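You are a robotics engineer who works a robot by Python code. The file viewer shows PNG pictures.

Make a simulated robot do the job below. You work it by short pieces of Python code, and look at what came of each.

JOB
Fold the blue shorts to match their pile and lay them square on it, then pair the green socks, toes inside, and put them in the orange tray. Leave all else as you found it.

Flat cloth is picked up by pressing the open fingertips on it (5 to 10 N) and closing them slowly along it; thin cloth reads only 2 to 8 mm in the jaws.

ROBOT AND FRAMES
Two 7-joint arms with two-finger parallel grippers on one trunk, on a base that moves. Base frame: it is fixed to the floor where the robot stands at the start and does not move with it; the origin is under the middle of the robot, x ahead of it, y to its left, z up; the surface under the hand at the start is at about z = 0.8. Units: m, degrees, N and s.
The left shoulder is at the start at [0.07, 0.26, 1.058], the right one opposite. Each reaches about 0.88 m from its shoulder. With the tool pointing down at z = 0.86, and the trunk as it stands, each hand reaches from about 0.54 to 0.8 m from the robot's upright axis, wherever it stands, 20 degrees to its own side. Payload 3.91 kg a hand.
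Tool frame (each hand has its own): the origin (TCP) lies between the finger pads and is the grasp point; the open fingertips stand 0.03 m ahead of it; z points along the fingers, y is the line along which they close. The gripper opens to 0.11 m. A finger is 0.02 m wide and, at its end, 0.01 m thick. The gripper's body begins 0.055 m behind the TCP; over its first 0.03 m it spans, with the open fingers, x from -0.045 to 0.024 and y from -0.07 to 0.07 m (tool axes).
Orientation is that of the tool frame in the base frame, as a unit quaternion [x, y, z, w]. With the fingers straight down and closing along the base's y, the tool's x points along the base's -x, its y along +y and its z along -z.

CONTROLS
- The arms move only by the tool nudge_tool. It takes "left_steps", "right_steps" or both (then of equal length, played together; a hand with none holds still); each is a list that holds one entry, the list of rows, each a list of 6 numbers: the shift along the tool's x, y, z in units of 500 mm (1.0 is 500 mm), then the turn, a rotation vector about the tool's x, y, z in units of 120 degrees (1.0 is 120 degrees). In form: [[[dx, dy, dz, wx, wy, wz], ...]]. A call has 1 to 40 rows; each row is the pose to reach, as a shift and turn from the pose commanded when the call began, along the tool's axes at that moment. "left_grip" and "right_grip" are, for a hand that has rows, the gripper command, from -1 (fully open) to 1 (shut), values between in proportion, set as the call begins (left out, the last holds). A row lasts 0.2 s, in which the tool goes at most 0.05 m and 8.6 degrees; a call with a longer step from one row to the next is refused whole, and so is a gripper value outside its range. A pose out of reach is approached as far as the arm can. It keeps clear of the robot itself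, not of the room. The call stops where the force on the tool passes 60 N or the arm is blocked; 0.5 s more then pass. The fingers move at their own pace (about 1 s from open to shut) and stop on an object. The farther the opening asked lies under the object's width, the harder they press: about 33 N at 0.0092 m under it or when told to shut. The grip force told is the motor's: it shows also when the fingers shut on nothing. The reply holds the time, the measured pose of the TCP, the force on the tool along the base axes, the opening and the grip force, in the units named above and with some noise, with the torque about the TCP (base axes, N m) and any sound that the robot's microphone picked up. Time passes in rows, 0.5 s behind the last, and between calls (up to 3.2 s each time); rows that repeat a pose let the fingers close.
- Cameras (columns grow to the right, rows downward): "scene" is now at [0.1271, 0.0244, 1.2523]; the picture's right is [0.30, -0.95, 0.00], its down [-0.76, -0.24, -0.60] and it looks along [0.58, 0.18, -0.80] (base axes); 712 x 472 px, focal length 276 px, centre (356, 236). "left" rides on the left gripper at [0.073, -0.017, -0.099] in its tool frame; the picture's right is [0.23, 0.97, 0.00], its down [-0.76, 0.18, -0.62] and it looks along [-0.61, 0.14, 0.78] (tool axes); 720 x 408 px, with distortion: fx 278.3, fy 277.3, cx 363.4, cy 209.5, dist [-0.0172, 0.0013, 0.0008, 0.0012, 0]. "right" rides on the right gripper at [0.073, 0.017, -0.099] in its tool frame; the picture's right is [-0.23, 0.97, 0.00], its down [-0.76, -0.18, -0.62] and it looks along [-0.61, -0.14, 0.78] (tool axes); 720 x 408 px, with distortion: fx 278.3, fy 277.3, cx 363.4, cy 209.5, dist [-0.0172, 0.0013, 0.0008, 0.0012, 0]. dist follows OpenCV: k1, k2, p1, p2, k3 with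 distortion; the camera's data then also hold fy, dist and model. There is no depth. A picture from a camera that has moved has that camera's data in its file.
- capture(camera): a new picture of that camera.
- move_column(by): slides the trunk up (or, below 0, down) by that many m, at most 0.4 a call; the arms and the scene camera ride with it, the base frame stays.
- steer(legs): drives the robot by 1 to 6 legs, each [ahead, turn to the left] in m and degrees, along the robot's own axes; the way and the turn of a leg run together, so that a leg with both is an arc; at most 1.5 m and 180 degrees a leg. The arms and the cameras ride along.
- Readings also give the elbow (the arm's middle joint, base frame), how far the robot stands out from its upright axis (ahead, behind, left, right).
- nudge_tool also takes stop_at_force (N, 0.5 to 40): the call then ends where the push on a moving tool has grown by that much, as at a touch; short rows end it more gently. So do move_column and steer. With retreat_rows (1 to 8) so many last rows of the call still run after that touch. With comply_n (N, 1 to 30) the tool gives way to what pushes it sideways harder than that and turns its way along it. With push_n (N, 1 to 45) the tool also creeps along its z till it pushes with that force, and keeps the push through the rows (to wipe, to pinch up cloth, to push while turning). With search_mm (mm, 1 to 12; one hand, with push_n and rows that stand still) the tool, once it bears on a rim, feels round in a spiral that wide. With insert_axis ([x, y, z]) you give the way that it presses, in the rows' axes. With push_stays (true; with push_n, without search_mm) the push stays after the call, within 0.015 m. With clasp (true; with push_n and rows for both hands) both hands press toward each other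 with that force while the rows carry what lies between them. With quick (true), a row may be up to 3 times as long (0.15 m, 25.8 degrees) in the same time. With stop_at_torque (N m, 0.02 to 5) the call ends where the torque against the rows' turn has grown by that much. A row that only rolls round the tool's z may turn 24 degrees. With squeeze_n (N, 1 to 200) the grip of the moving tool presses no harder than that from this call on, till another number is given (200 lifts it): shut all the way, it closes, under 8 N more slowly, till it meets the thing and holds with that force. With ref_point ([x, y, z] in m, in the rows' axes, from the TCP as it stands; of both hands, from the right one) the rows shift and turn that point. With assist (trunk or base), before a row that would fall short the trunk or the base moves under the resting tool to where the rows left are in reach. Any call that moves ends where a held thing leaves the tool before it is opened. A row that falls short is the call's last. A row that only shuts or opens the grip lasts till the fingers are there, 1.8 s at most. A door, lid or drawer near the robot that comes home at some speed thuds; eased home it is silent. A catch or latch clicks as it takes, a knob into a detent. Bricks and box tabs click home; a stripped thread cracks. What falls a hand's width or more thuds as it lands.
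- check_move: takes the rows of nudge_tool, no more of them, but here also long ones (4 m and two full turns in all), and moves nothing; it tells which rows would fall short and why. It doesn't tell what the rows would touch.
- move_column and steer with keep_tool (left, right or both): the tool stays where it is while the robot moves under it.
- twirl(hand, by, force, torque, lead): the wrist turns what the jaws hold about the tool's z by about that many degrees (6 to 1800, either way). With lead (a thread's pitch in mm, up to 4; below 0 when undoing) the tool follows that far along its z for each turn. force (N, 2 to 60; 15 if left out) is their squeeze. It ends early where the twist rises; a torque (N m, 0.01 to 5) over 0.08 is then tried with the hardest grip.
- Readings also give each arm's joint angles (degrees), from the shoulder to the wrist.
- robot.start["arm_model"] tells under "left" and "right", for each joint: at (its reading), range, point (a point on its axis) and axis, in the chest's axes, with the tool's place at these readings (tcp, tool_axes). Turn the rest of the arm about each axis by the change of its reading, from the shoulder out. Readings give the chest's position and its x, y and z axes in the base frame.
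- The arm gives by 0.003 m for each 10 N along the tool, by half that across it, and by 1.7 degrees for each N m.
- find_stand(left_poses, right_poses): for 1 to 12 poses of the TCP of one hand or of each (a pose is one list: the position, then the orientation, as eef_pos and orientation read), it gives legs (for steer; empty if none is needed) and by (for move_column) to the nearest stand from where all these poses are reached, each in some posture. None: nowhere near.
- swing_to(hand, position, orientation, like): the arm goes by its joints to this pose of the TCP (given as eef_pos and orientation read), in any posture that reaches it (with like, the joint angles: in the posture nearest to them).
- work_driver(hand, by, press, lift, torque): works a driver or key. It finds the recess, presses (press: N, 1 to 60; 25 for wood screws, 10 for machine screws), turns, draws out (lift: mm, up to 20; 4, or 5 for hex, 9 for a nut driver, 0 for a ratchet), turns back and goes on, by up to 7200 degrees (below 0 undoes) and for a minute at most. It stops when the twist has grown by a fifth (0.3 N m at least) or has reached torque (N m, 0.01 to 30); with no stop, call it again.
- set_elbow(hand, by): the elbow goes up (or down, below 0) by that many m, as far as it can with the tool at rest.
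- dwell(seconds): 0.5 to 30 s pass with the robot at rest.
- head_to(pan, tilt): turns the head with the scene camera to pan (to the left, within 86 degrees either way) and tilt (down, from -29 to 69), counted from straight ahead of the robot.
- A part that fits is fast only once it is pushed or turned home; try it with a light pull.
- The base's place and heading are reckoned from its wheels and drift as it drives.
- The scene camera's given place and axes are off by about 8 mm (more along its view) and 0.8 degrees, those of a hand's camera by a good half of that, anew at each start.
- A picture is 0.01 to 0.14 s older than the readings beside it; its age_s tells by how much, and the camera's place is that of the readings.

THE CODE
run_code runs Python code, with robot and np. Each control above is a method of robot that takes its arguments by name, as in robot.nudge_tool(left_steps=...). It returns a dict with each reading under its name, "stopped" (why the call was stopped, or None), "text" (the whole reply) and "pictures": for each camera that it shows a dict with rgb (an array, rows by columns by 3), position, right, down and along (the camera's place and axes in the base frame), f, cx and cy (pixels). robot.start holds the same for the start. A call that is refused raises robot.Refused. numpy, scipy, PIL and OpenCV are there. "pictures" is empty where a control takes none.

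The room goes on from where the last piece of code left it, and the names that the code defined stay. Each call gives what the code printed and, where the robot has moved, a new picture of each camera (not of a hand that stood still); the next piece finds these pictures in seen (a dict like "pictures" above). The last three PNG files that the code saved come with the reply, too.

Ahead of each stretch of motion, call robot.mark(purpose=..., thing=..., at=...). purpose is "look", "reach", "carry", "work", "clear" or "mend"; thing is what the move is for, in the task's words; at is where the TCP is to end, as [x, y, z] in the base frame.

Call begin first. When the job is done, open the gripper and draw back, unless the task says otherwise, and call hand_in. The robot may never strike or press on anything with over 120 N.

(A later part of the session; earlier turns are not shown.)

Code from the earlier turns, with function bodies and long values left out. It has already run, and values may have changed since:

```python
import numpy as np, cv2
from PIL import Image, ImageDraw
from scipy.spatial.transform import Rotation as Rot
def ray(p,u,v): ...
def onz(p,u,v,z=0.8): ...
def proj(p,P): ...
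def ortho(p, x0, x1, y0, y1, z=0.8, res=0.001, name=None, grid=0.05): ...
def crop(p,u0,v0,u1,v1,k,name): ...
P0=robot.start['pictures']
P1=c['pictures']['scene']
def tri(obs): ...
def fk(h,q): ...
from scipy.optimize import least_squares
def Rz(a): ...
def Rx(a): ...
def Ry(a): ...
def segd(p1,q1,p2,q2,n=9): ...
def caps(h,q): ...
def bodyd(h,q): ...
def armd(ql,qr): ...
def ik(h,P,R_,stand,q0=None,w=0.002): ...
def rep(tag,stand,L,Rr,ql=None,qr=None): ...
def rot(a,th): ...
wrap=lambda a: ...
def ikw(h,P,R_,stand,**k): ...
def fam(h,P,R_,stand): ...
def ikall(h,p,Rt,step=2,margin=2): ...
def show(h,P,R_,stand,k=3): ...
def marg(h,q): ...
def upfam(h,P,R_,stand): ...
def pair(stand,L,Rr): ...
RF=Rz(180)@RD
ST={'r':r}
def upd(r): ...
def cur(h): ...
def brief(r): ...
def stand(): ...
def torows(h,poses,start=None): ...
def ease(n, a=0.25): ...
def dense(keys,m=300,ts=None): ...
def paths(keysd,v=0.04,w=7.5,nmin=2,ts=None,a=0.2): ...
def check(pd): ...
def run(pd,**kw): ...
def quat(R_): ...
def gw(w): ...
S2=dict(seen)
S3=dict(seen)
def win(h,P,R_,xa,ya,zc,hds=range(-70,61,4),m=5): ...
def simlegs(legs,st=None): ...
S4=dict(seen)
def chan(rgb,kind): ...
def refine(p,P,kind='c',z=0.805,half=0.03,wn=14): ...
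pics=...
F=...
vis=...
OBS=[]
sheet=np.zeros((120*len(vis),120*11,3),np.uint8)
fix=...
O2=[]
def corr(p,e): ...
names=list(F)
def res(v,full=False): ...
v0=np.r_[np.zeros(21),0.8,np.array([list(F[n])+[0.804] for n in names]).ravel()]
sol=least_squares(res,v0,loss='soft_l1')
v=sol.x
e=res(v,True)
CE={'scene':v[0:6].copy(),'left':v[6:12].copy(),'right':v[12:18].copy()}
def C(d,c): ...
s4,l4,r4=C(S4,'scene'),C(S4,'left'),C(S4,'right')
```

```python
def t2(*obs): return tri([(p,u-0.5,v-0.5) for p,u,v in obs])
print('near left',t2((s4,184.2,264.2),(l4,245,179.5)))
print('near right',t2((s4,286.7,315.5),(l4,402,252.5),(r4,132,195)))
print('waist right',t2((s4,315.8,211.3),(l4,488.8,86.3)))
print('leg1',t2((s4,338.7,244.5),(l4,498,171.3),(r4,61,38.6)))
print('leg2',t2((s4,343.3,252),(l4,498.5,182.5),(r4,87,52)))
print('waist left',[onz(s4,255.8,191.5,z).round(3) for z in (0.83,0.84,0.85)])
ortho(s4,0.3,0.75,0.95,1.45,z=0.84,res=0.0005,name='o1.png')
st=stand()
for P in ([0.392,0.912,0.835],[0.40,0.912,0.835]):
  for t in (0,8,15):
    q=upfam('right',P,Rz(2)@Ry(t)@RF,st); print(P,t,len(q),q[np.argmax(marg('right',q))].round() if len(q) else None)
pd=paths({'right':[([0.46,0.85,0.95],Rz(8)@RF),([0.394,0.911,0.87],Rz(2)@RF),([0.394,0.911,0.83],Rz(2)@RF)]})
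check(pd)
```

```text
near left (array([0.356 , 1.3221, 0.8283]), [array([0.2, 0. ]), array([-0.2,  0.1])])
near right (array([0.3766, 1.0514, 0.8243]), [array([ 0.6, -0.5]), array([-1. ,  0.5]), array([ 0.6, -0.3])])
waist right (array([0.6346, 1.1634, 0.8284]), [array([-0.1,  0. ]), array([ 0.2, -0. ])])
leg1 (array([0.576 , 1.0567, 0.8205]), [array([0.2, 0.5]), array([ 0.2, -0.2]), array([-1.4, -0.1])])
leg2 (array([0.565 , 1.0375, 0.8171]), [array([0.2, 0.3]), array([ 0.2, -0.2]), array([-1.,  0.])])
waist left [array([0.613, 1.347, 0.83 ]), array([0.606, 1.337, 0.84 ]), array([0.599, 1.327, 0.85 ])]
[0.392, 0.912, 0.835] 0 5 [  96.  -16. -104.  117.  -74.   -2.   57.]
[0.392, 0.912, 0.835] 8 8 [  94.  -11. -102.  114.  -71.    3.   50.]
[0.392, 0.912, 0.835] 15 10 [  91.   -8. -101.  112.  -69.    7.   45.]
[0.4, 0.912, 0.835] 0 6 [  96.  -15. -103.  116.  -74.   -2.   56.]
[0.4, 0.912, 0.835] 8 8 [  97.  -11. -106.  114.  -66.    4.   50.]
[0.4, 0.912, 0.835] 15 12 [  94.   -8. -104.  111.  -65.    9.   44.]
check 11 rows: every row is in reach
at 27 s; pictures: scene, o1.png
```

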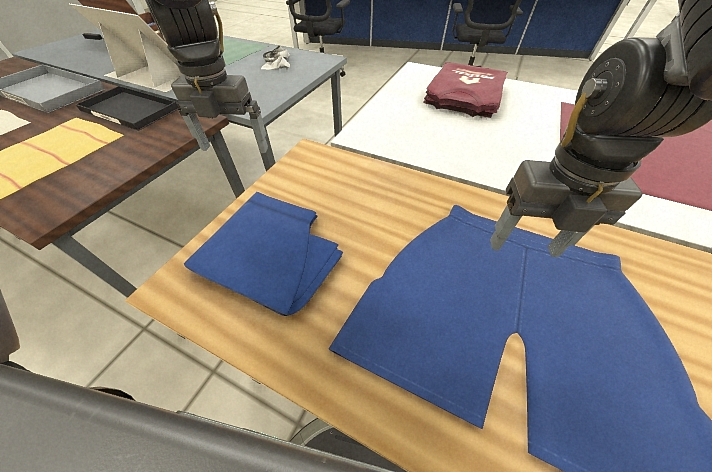

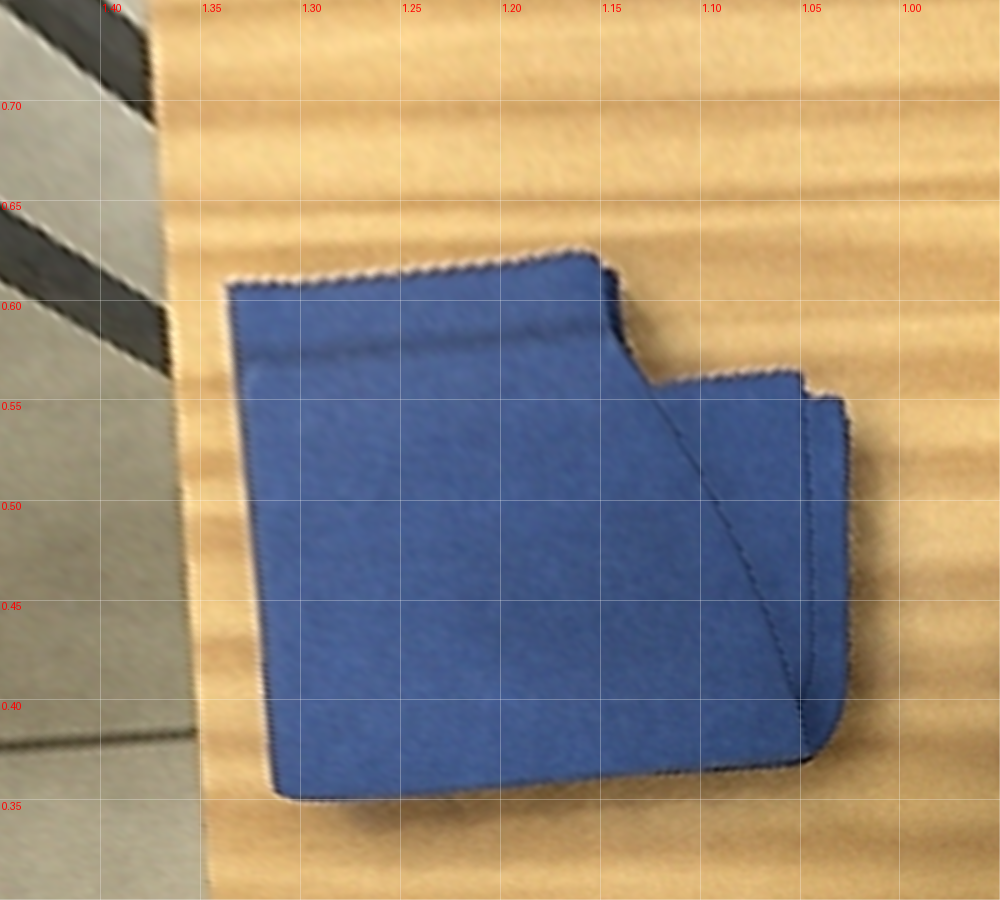

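```python
PILE=dict(nl=np.array([0.356,1.322,0.83]),nr=np.array([0.377,1.051,0.826]),wr=np.array([0.635,1.163,0.829]),wl=np.array([0.613,1.347,0.83]))
Rh=Rz(2)@RF
robot.mark(purpose='reach',thing='blue shorts',at=[0.393,0.908,0.833])
pd=paths({'right':[([0.45,0.855,0.945],Rz(7)@RF),([0.393,0.908,0.87],Rh),([0.393,0.908,0.842],Rh)]})
r=run(pd,right_grip=gw(0.06))
A1=robot.capture(camera='right')['pictures']; ortho(C(A1,'right'),0.30,0.48,0.80,1.02,z=0.805,res=0.0003,name='o1.png',grid=0.02)
r=upd(robot.nudge_tool(right_steps=[[[0]*6]*5],push_n=7)); brief(r)
```

```text
t 29.3 stopped None base [0.1245, 0.7668, 16.9] chest z 1.1381
  left [0.5549, 1.2795, 1.0494] [0.976, 0.217, -0.001, 0.002] F [-0.1, 0.0, -0.2] w 0.11 gf 0.0 q [130.4, 34.0, -130.9, 87.5, -75.9, 33.3, -36.5]
  right [0.3927, 0.9082, 0.8416] [1.0, 0.017, 0.0, -0.001] F [-0.2, -0.2, 0.3] w 0.06 gf 0.0 q [104.6, -17.6, -109.8, 118.7, -62.2, 1.0, 59.5]
  >> ["right joints allow a turn about the tool's z of: [110.0, -210.0]"]
t 30.6 stopped None base [0.1246, 0.7668, 17.0] chest z 1.1382
  left [0.555, 1.2792, 1.0496] [0.976, 0.217, -0.001, 0.002] F [-0.1, -0.1, -0.2] w 0.11 gf 0.1 q [130.4, 34.0, -130.9, 87.5, -75.9, 33.3, -36.5]
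  right [0.3929, 0.9083, 0.8327] [1.0, 0.017, 0.0, 0.0] F [-0.4, -0.7, 3.7] w 0.06 gf 0.1 q [103.4, -17.9, -110.9, 118.1, -62.0, 0.0, 58.9]
  >> ["right joints allow a turn about the tool's z of: [110.0, -200.0]"]
at 31 s; pictures: scene, right, o1.png
```

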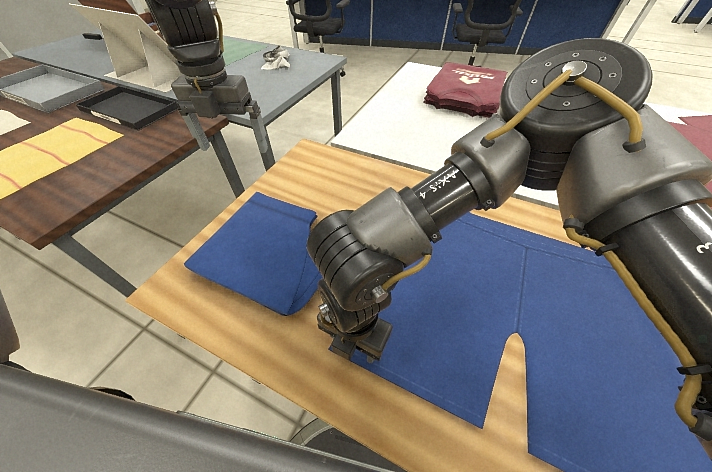

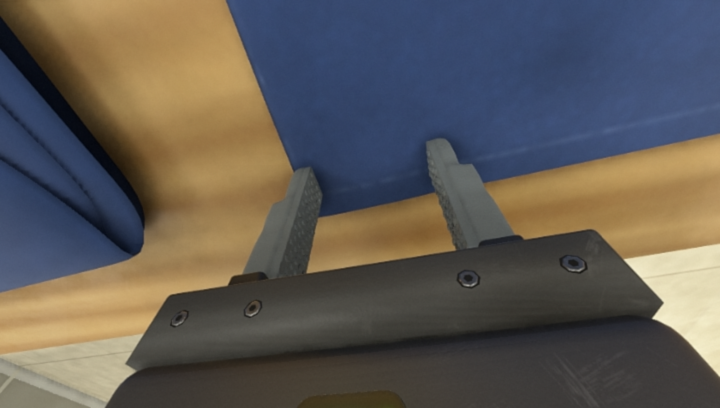

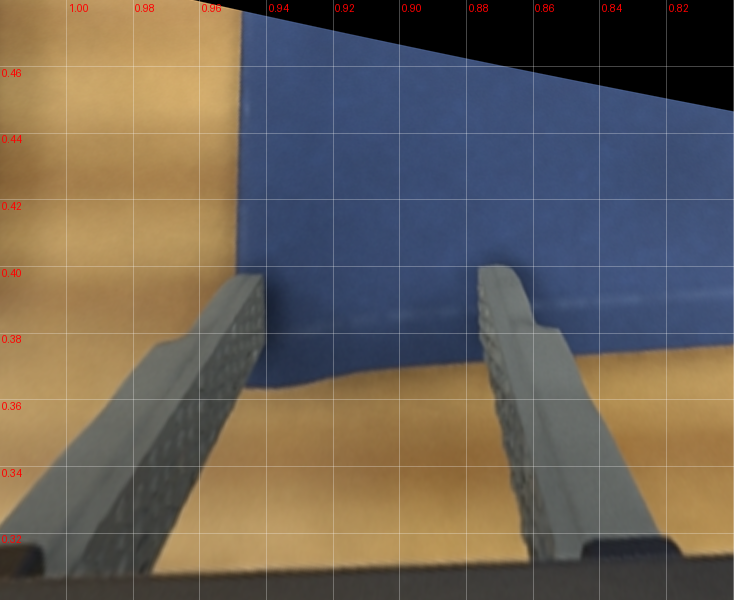

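```python
def pinch(h,widths,shift_sign=0,f=7,w0=None,pics=None):
    w=ST['r'][h+'_gripper_width'] if w0 is None else w0
    for w1 in widths:
        d=shift_sign*(w-max(w1,0.004))/2/0.5
        rows=[[0,d*0.7,0,0,0,0],[0,d,0,0,0,0]]
        r=upd(robot.nudge_tool(**{h+'_steps':[rows],h+'_grip':gw(w1)},push_n=f)); w=w1
        print(r['clock'],r[h+'_eef_pos'],r[h+'_contact_force'],r[h+'_gripper_width'],r[h+'_finger_force'],r['stopped'])
        if pics is not None: pics.append(robot.capture(camera=h)['pictures'][h])
    return r
robot.mark(purpose='work',thing='blue shorts',at=[0.394,0.88,0.832])
pp=[]
pinch('right',[0.04,0.02,0.0],+1,pics=pp)
Image.fromarray(np.vstack([cv2.resize(p['rgb'][90:270,200:520],None,fx=2,fy=2,interpolation=cv2.INTER_CUBIC) for p in pp])).save('c1.png')
```

```text
31.5 [0.3931, 0.8988, 0.8324] [0.9, 1.1, 6.4] 0.0401 0.1 None
32.3 [0.3938, 0.8891, 0.8325] [-0.1, 1.4, 6.4] 0.0204 1.5 None
33.3 [0.3936, 0.8808, 0.8327] [1.1, 1.4, 6.4] 0.0089 19.1 None
at 33 s; pictures: scene, right, c1.png
```

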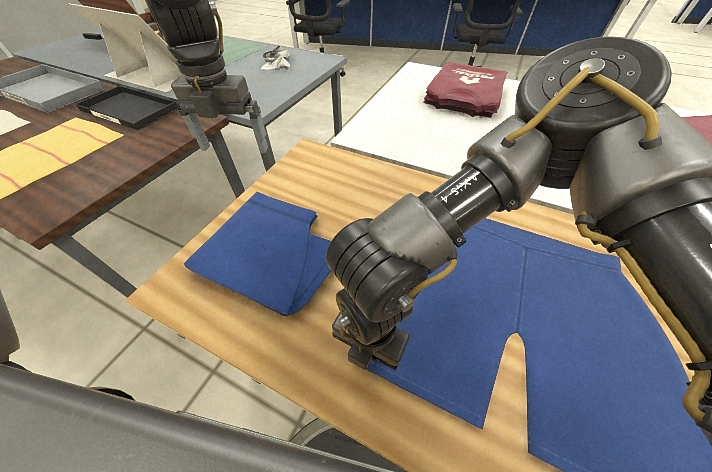

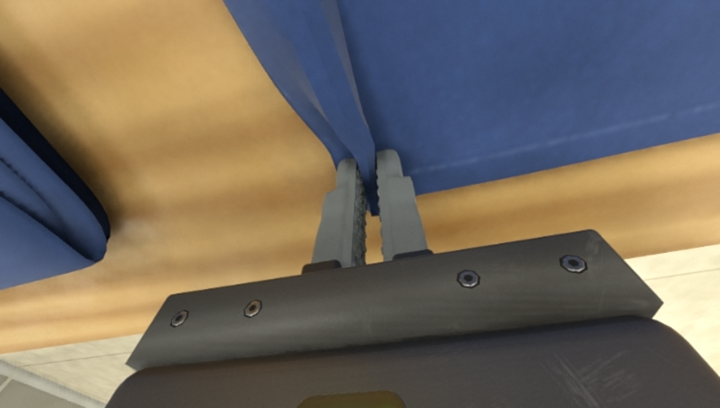

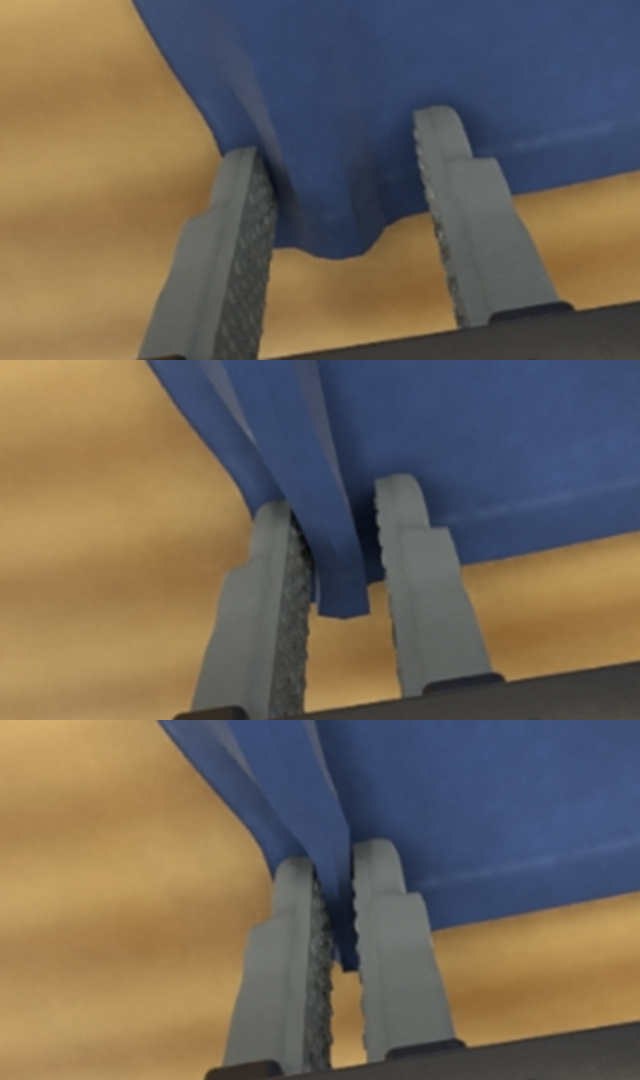

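```python
robot.mark(purpose='work',thing='blue shorts',at=[0.425,0.745,0.91])
pd=paths({'right':[([0.398,0.878,0.87],Rh),([0.412,0.865,0.91],Rz(8)@RF)]},v=0.025)
c=check(pd)
r=run(pd)
if r['right_gripper_width']>0.002:
    r=upd(robot.steer(legs=[[0,-24]])); brief(r); print(stand())
```

```text
check 4 rows: every row is in reach
t 34.6 stopped None base [0.1245, 0.7668, 16.9] chest z 1.1381
  left [0.5551, 1.2791, 1.0495] [0.976, 0.217, -0.001, 0.002] F [-0.3, -0.2, -0.2] w 0.11 gf 0.0 q [130.4, 34.0, -130.9, 87.5, -76.0, 33.3, -36.5]
  right [0.4125, 0.8643, 0.9076] [0.998, 0.071, -0.002, 0.0] F [0.3, -0.2, -0.1] w 0.0048 gf 5.3 q [112.3, -8.1, -102.9, 129.1, -63.6, 7.4, 55.6]
  >> ["right joints allow a turn about the tool's z of: [110.0, -220.0]"]
t 36.5 stopped None base [0.1264, 0.7682, -6.4] chest z 1.1381
  left [0.7233, 1.066, 1.0489] [1.0, 0.012, -0.001, 0.002] F [0.1, 0.4, -0.1] w 0.11 gf 0.0 q [130.4, 34.2, -130.9, 87.6, -76.0, 33.2, -36.5]
  right [0.4268, 0.7425, 0.9071] [0.991, -0.136, -0.001, 0.001] F [0.0, 0.3, -0.1] w 0.0047 gf 5.1 q [112.3, -8.2, -103.0, 129.0, -63.6, 7.4, 55.6]
(0.1269, 0.7701, np.float64(-6.384482486981961), 1.1381)
at 37 s; pictures: scene, right, left
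```

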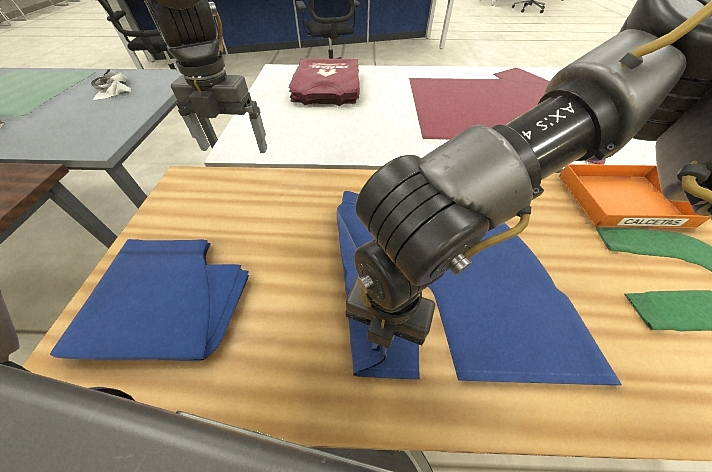

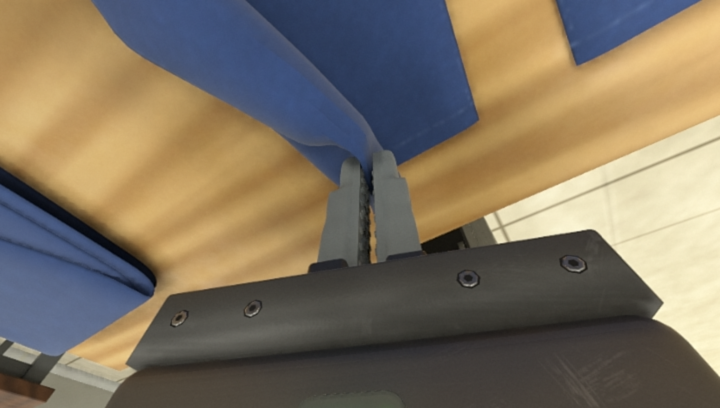

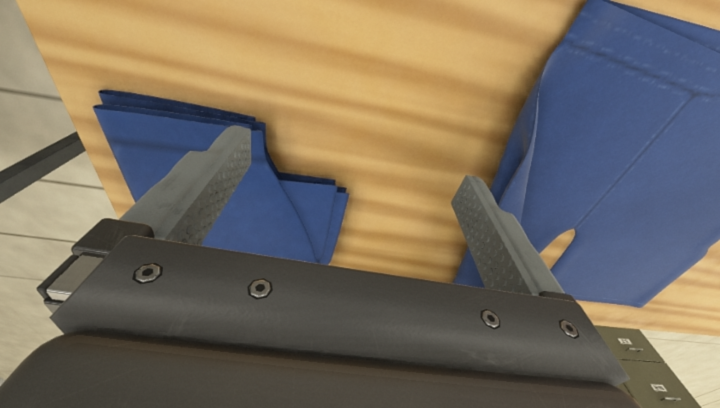

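```python
S5=dict(seen)
ortho(C(S5,'left'),0.5,0.95,0.55,1.0,z=0.805,res=0.0005,name='o1.png')
ortho(C(S5,'scene'),0.25,1.0,0.2,1.45,z=0.804,res=0.001,name='o2.png')
crop(S5['left'],470,0,720,200,4,'c1.png')
```

```text
at 37 s; pictures: o1.png, o2.png, c1.png
```

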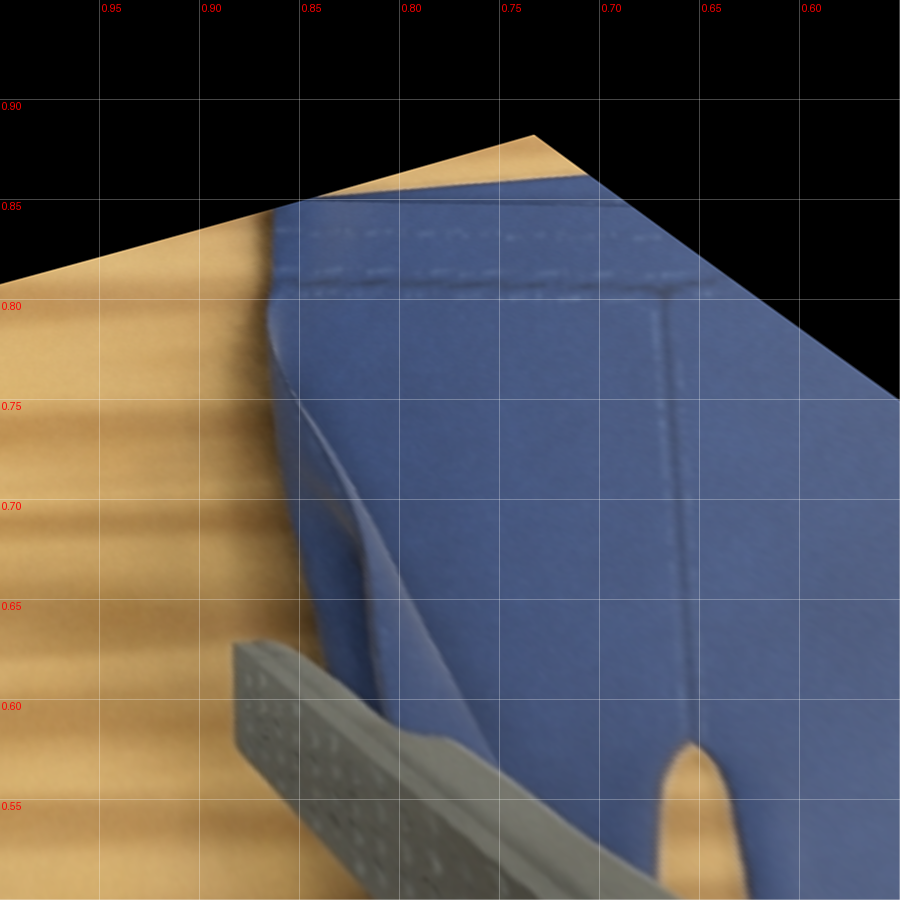

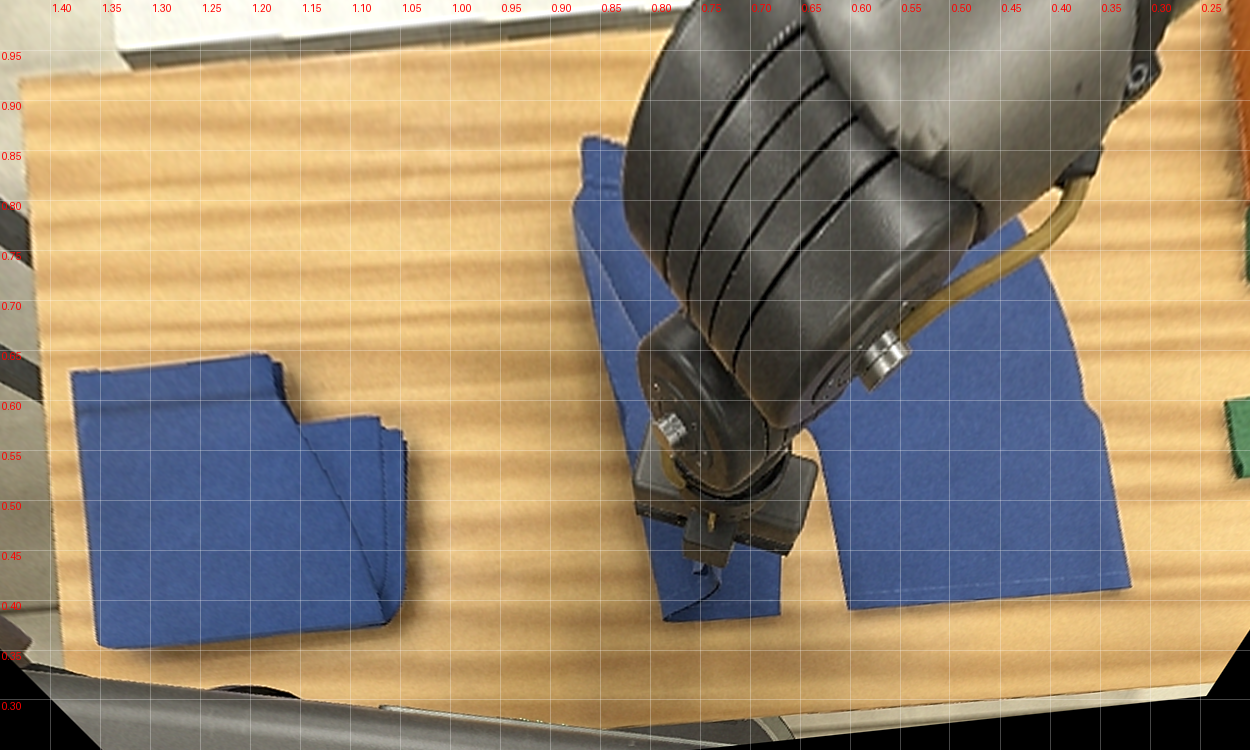

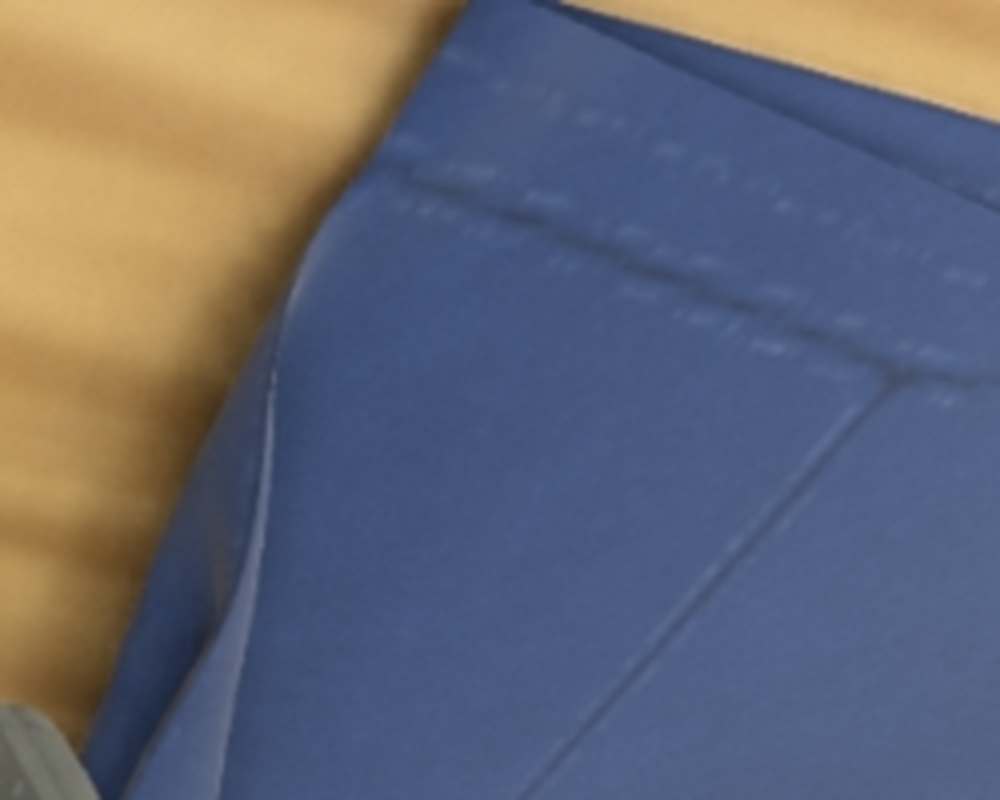

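```python
Rw=Rz(3)@RF
q=upfam('left',[0.83,0.831,0.835],Rw,stand()); print([ (x.round().tolist(),round(armd(x,ST['r']['right_joint angles']),3)) for x in q[::max(1,len(q)//4)]])
robot.mark(purpose='reach',thing='blue shorts',at=[0.83,0.831,0.833])
pd=paths({'left':[([0.80,0.885,0.95],Rw),([0.83,0.831,0.875],Rw),([0.83,0.831,0.845],Rw)]})
c=check(pd)
if 'every row' in c['text']:
    r=run(pd,left_grip=gw(0.05))
    A1=robot.capture(camera='left')['pictures']; ortho(C(A1,'left'),0.74,0.90,0.73,0.93,z=0.808,res=0.0003,name='o1.png',grid=0.02)
```

```text
[([90.0, -11.0, -140.0, 18.0, -69.0, 46.0, -42.0], np.float64(0.07)), ([93.0, -8.0, -139.0, 30.0, -63.0, 43.0, -34.0], np.float64(0.089)), ([96.0, -6.0, -143.0, 37.0, -56.0, 44.0, -26.0], np.float64(0.099)), ([93.0, -8.0, -138.0, 27.0, -65.0, 44.0, -36.0], np.float64(0.086)), ([97.0, -6.0, -144.0, 39.0, -53.0, 45.0, -23.0], np.float64(0.102))]
check 11 rows: every row is in reach
t 40.0 stopped None base [0.1264, 0.7682, -6.4] chest z 1.1381
  left [0.8297, 0.8306, 0.8452] [1.0, 0.026, -0.002, 0.0] F [0.0, -0.2, -0.1] w 0.0505 gf 0.1 q [95.5, -6.8, -139.9, 33.8, -61.3, 43.9, -30.9]
  right [0.4269, 0.7416, 0.9072] [0.991, -0.136, -0.001, 0.0] F [0.1, -0.1, -0.2] w 0.0047 gf 5.1 q [112.3, -8.1, -103.0, 129.0, -63.7, 7.4, 55.6]
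  >> ["left joints allow a turn about the tool's z of: [150.0, -220.0]"]
at 40 s; pictures: scene, left, o1.png
```

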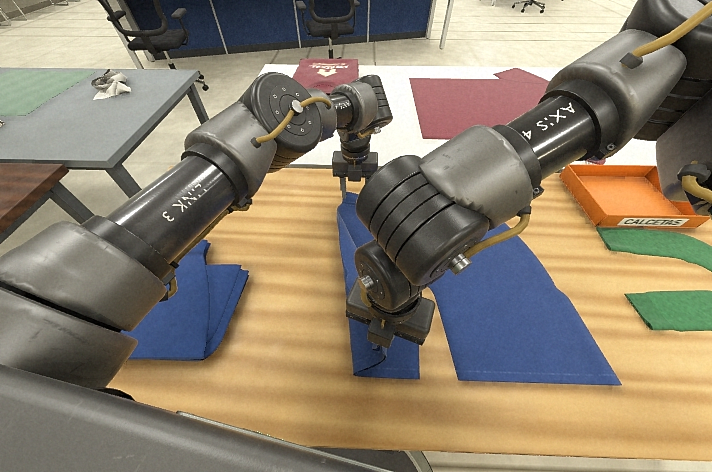

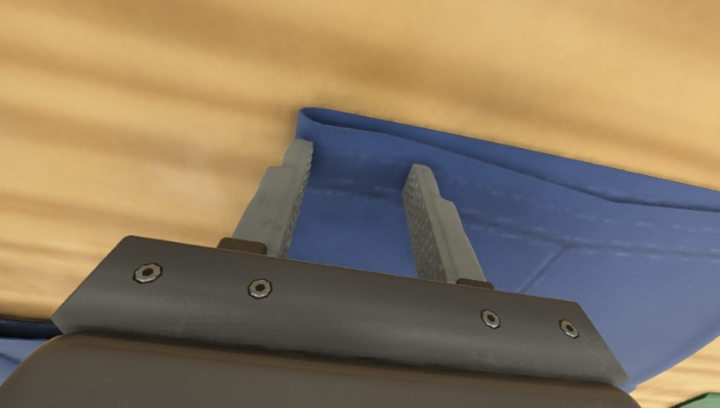

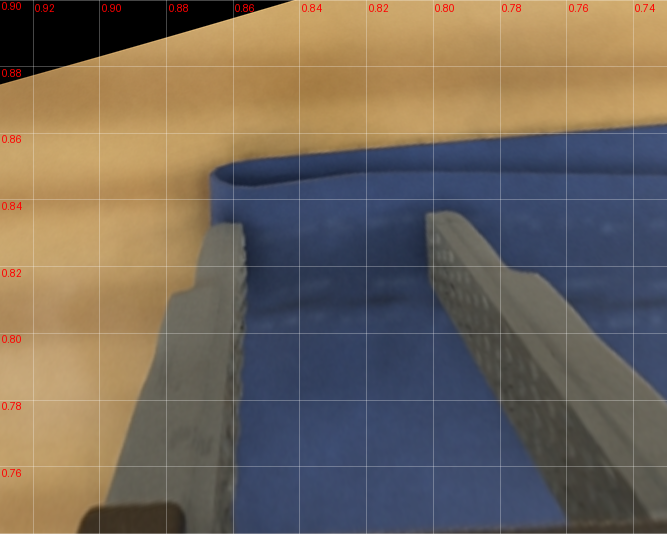

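```python
robot.mark(purpose='work',thing='blue shorts',at=[0.831,0.808,0.833])
r=upd(robot.nudge_tool(left_steps=[[[0,0,0.006/0.5,0,0,0]]*5],push_n=7)); print(r['left_eef_pos'],r['left_contact_force'])
pp=[]
pinch('left',[0.025,0.0],+1,pics=pp)
Image.fromarray(np.vstack([cv2.resize(p['rgb'][70:250,200:520],None,fx=3,fy=3,interpolation=cv2.INTER_CUBIC) for p in pp])).save('c1.png')
```

```text
[0.8304, 0.8309, 0.8333] [-0.5, 0.6, 5.4]
42.4 [0.8306, 0.818, 0.8331] [-1.2, 0.2, 8.7] 0.0247 1.0 None
44.0 [0.8311, 0.8079, 0.8334] [0.1, 1.0, 8.0] 0.0064 16.3 None
at 44 s; pictures: scene, left, c1.png
```

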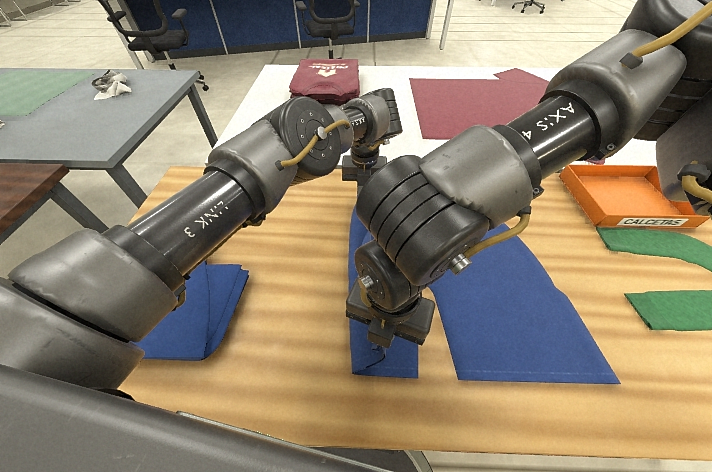

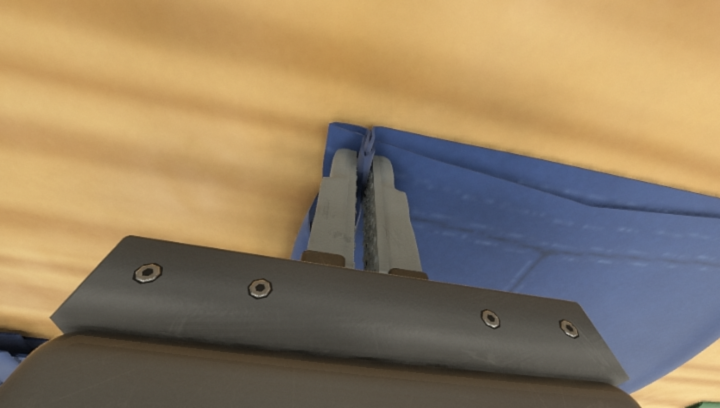

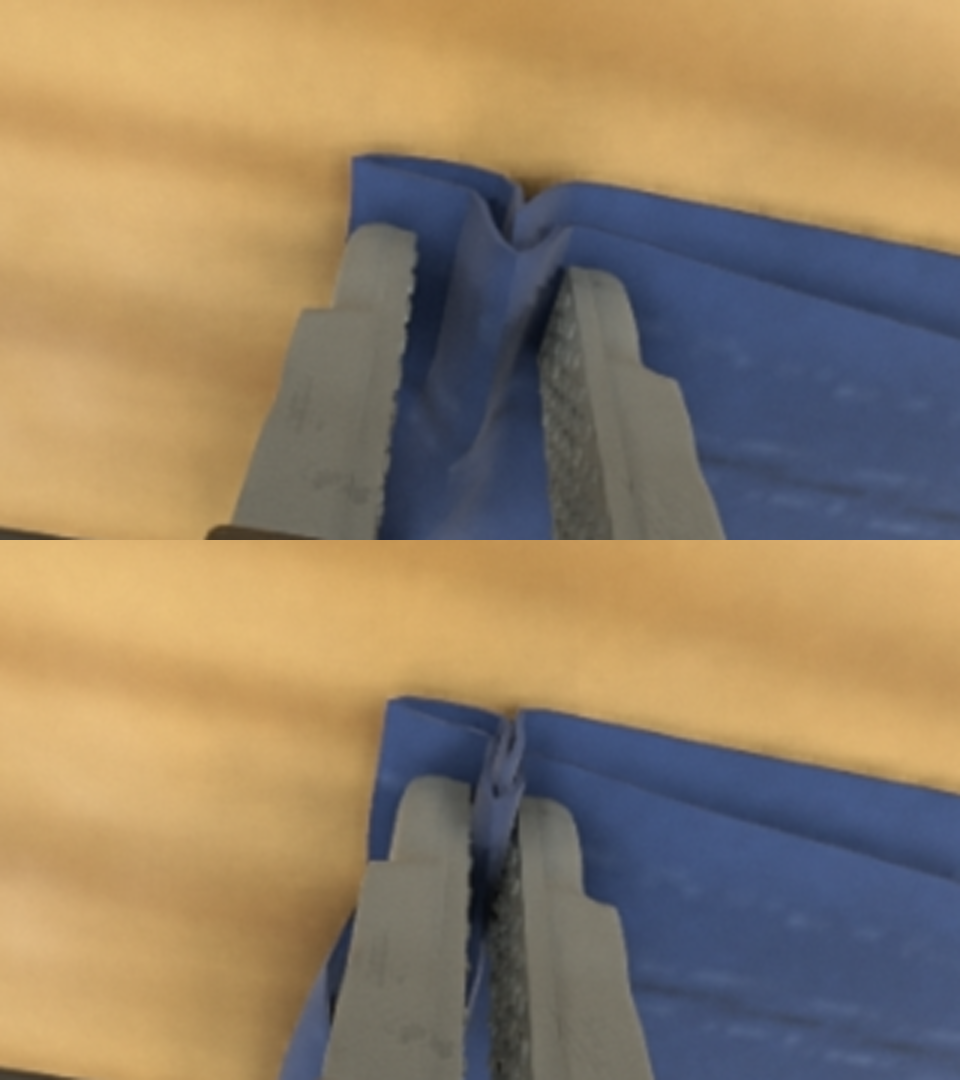

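```python
xa,ya,hd0,zc=stand()
keys=[('hem top','right',[0.43,0.63,1.03],Rz(-5)@Ry(18)@RF),
('hem top b','right',[0.43,0.61,1.03],Rz(-5)@Ry(18)@RF),
('waist up','left',[0.835,0.745,0.93],Rz(3)@Ry(-8)@RF),
('waist top','left',[0.838,0.67,0.955],Rz(3)@Ry(-10)@RF),
('hem 3/4','right',[0.425,0.50,0.98],Rz(3)@Rx(20)@RF),
('hem place','right',[0.425,0.385,0.845],Rz(3)@Rx(35)@RF),
('waist place','left',[0.85,0.525,0.845],Rz(3)@Ry(-10)@RF),
('waist place tilt','left',[0.85,0.52,0.845],Rz(3)@Ry(-15)@Rx(20)@RF),
('waist clear','left',[0.85,0.46,0.87],Rz(3)@Ry(-20)@RF)]
for n,h,P,R_ in keys: print('  ',n,win(h,P,R_,xa,ya,zc,hds=range(-66,1,3),m=4))
pd=paths({'left':[([0.832,0.79,0.89],Rz(3)@Ry(-3)@RF),([0.835,0.745,0.93],Rz(3)@Ry(-8)@RF)],'right':[([0.428,0.69,0.985],Rz(-10)@Ry(9)@RF),([0.43,0.615,1.03],Rz(-5)@Ry(18)@RF)]},v=0.03)
check(pd)
```

```text
hem top [(-39, -9), (-3, 0)]
   hem top b [(-42, -9), (-3, 0)]
   waist up [(-54, -9)]
   waist top [(-57, -15)]
   hem 3/4 [(-66, -24), (-18, -15)]
   hem place [(-66, -6)]
   waist place [(-66, -36)]
   waist place tilt [(-66, -54)]
   waist clear [(-66, -42)]
check 8 rows: every row is in reach
at 44 s; pictures: scene
```

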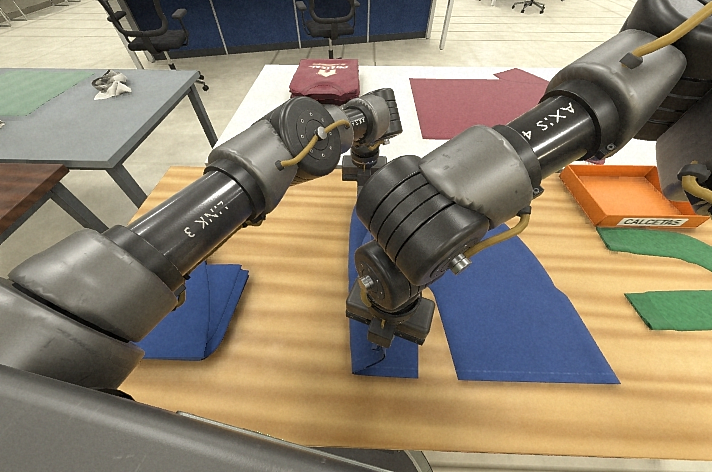

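```python
robot.mark(purpose='work',thing='blue shorts',at=[0.835,0.745,0.93])
pd=paths({'left':[([0.832,0.79,0.89],Rz(3)@Ry(-3)@RF),([0.835,0.745,0.93],Rz(3)@Ry(-8)@RF)],'right':[([0.43,0.68,0.985],Rz(-10)@Ry(9)@RF),([0.437,0.59,1.02],Rz(-5)@Ry(16)@RF)]},v=0.03)
c=check(pd)
if 'every row' in c['text']:
    r=run(pd)
    if r['stopped'] is None and min(r['left_gripper_width'],r['right_gripper_width'])>0.002:
        r=upd(robot.steer(legs=[[0,-38]],keep_tool='both')); brief(r); print(stand())
        r=upd(robot.head_to(pan=15,tilt=52))
```

```text
check 8 rows: every row is in reach
t 46.2 stopped None base [0.1265, 0.7682, -6.4] chest z 1.139
  left [0.8355, 0.7441, 0.9262] [0.998, 0.025, 0.064, -0.003] F [-2.2, -0.9, -0.1] w 0.006 gf 15.7 q [101.7, -17.8, -145.8, 28.4, -60.1, 49.7, -23.0]
  right [0.4382, 0.5905, 1.0197] [0.989, -0.041, -0.139, -0.008] F [1.7, 0.9, -0.8] w 0.0048 gf 5.0 q [122.2, 24.4, -100.0, 132.8, -65.7, 38.8, 21.3]
  >> ["left joints allow a turn about the tool's z of: [150.0, -200.0]", "right joints allow a turn about the tool's z of: [150.0, -190.0]"]
t 52.5 stopped None base [0.1272, 0.7686, -43.8] chest z 1.1388
  left [0.8359, 0.7501, 0.9255] [0.998, 0.028, 0.064, -0.002] F [-1.7, -0.6, -0.3] w 0.006 gf 15.2 q [117.4, 54.4, -124.8, 96.2, -76.0, 6.9, -4.0]
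  right [0.4403, 0.5935, 1.0191] [0.989, -0.04, -0.139, -0.003] F [1.2, 0.9, -0.7] w 0.0047 gf 5.0 q [126.9, -19.0, -104.0, 91.8, -67.4, 49.0, -18.1]
(0.1272, 0.7697, np.float64(-43.910056900257885), 1.1388)
at 54 s; pictures: scene, right, left
```

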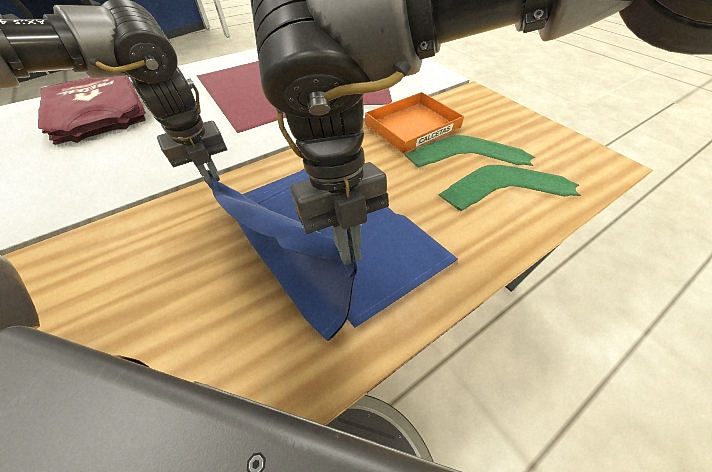

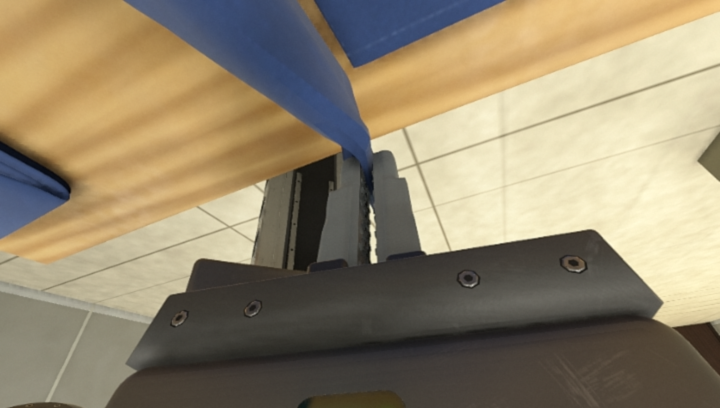

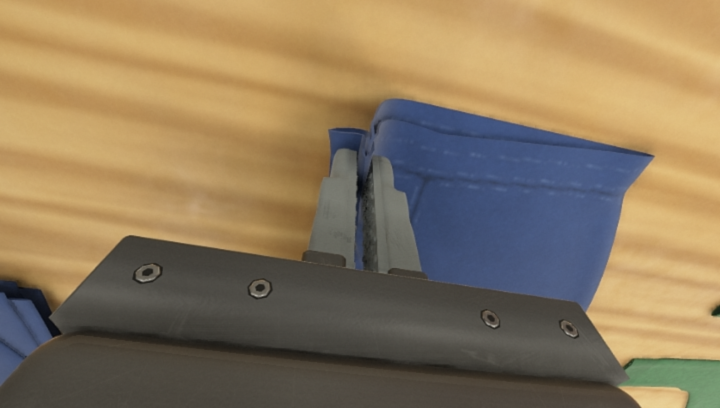

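```python
S6=dict(seen)
ortho(C(S6,'scene'),0.25,1.0,0.1,0.9,z=0.804,res=0.0008,name='o1.png')
ortho(C(S6,'left'),0.6,0.95,0.35,0.85,z=0.806,res=0.0005,name='o2.png')
crop(S6['scene'],190,140,470,350,4,'c1.png')
```

```text
at 54 s; pictures: o1.png, o2.png, c1.png
```

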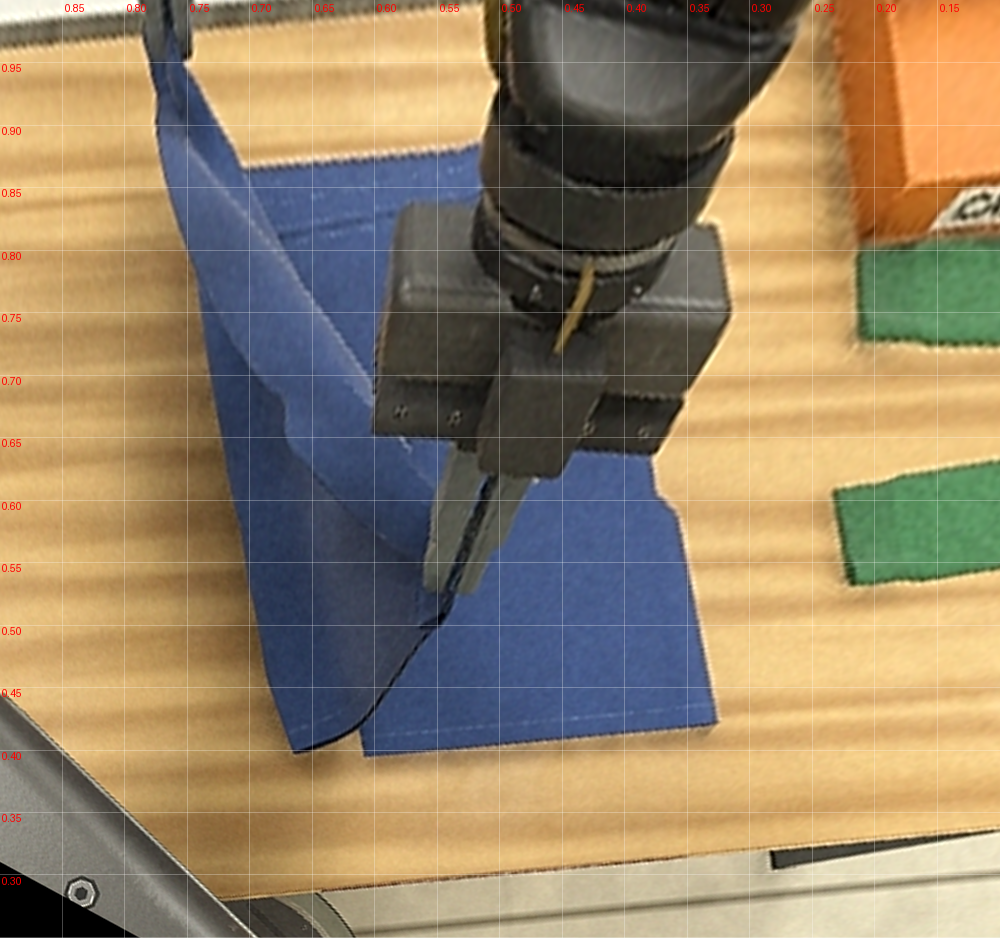

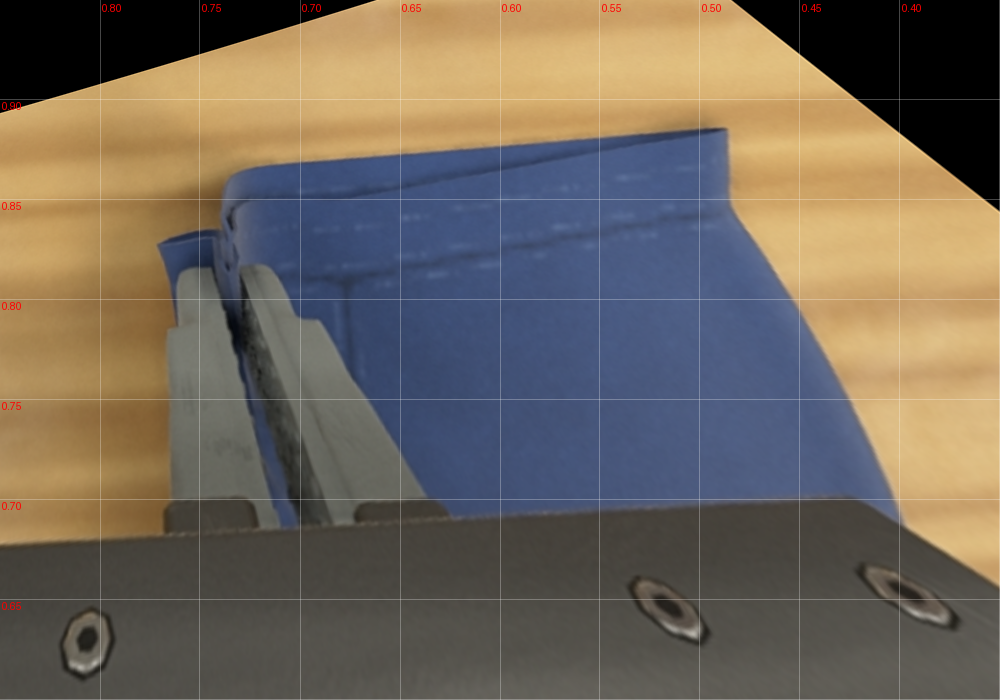

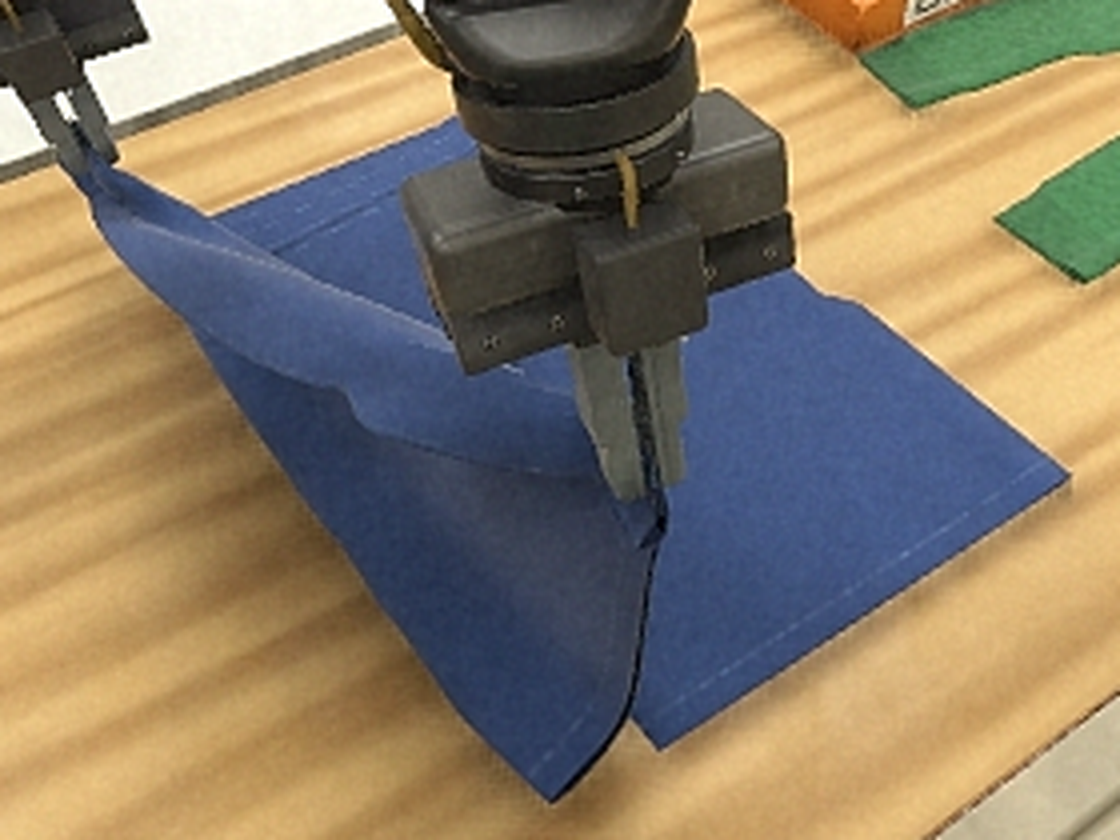

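```python
robot.mark(purpose='work',thing='blue shorts',at=[0.849,0.543,0.847])
KL=[([0.839,0.675,0.945],Rz(4)@Ry(-11)@RF),([0.845,0.60,0.92],Rz(6)@Ry(-13)@RF),([0.848,0.556,0.872],Rz(8)@Ry(-15)@RF),([0.849,0.543,0.847],Rz(8)@Ry(-15)@RF)]
KR=[([0.447,0.535,1.0],Rz(0)@Ry(10)@RF),([0.446,0.458,0.945],Rz(5)@Ry(4)@RF),([0.443,0.409,0.877],Rz(8)@RF),([0.442,0.397,0.846],Rz(8)@RF)]
pd=paths({'left':KL,'right':KR},v=0.03,ts=[0,1,2.1,3.1,3.6])
print([round(np.linalg.norm(a[0]+0.03*a[1][:,2]-b[0]-0.03*b[1][:,2]),3) for a,b in zip(pd['left'],pd['right'])])
c=check(pd)
if 'every row' in c['text']: r=run(pd)
```

```text
[np.float64(0.445), np.float64(0.439), np.float64(0.433), np.float64(0.43), np.float64(0.43), np.float64(0.431), np.float64(0.433), np.float64(0.435), np.float64(0.437), np.float64(0.439), np.float64(0.44), np.float64(0.44)]
check 12 rows: every row is in reach
t 56.7 stopped None base [0.1271, 0.7686, -43.8] chest z 1.139
  left [0.8486, 0.543, 0.8479] [0.989, 0.068, 0.132, -0.006] F [-0.2, 0.4, 0.6] w 0.006 gf 16.2 q [99.2, 21.6, -124.0, 62.7, -67.0, 6.1, 4.6]
  right [0.4421, 0.3968, 0.8467] [0.998, 0.071, -0.001, -0.001] F [0.1, 0.1, 1.1] w 0.0049 gf 5.8 q [108.5, 1.4, -125.0, 100.8, -52.9, 12.3, -44.3]
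  >> ["left joints allow a turn about the tool's z of: [190.0, -180.0]", "right joints allow a turn about the tool's z of: [220.0, -130.0]"]
at 57 s; pictures: scene, right, left
```

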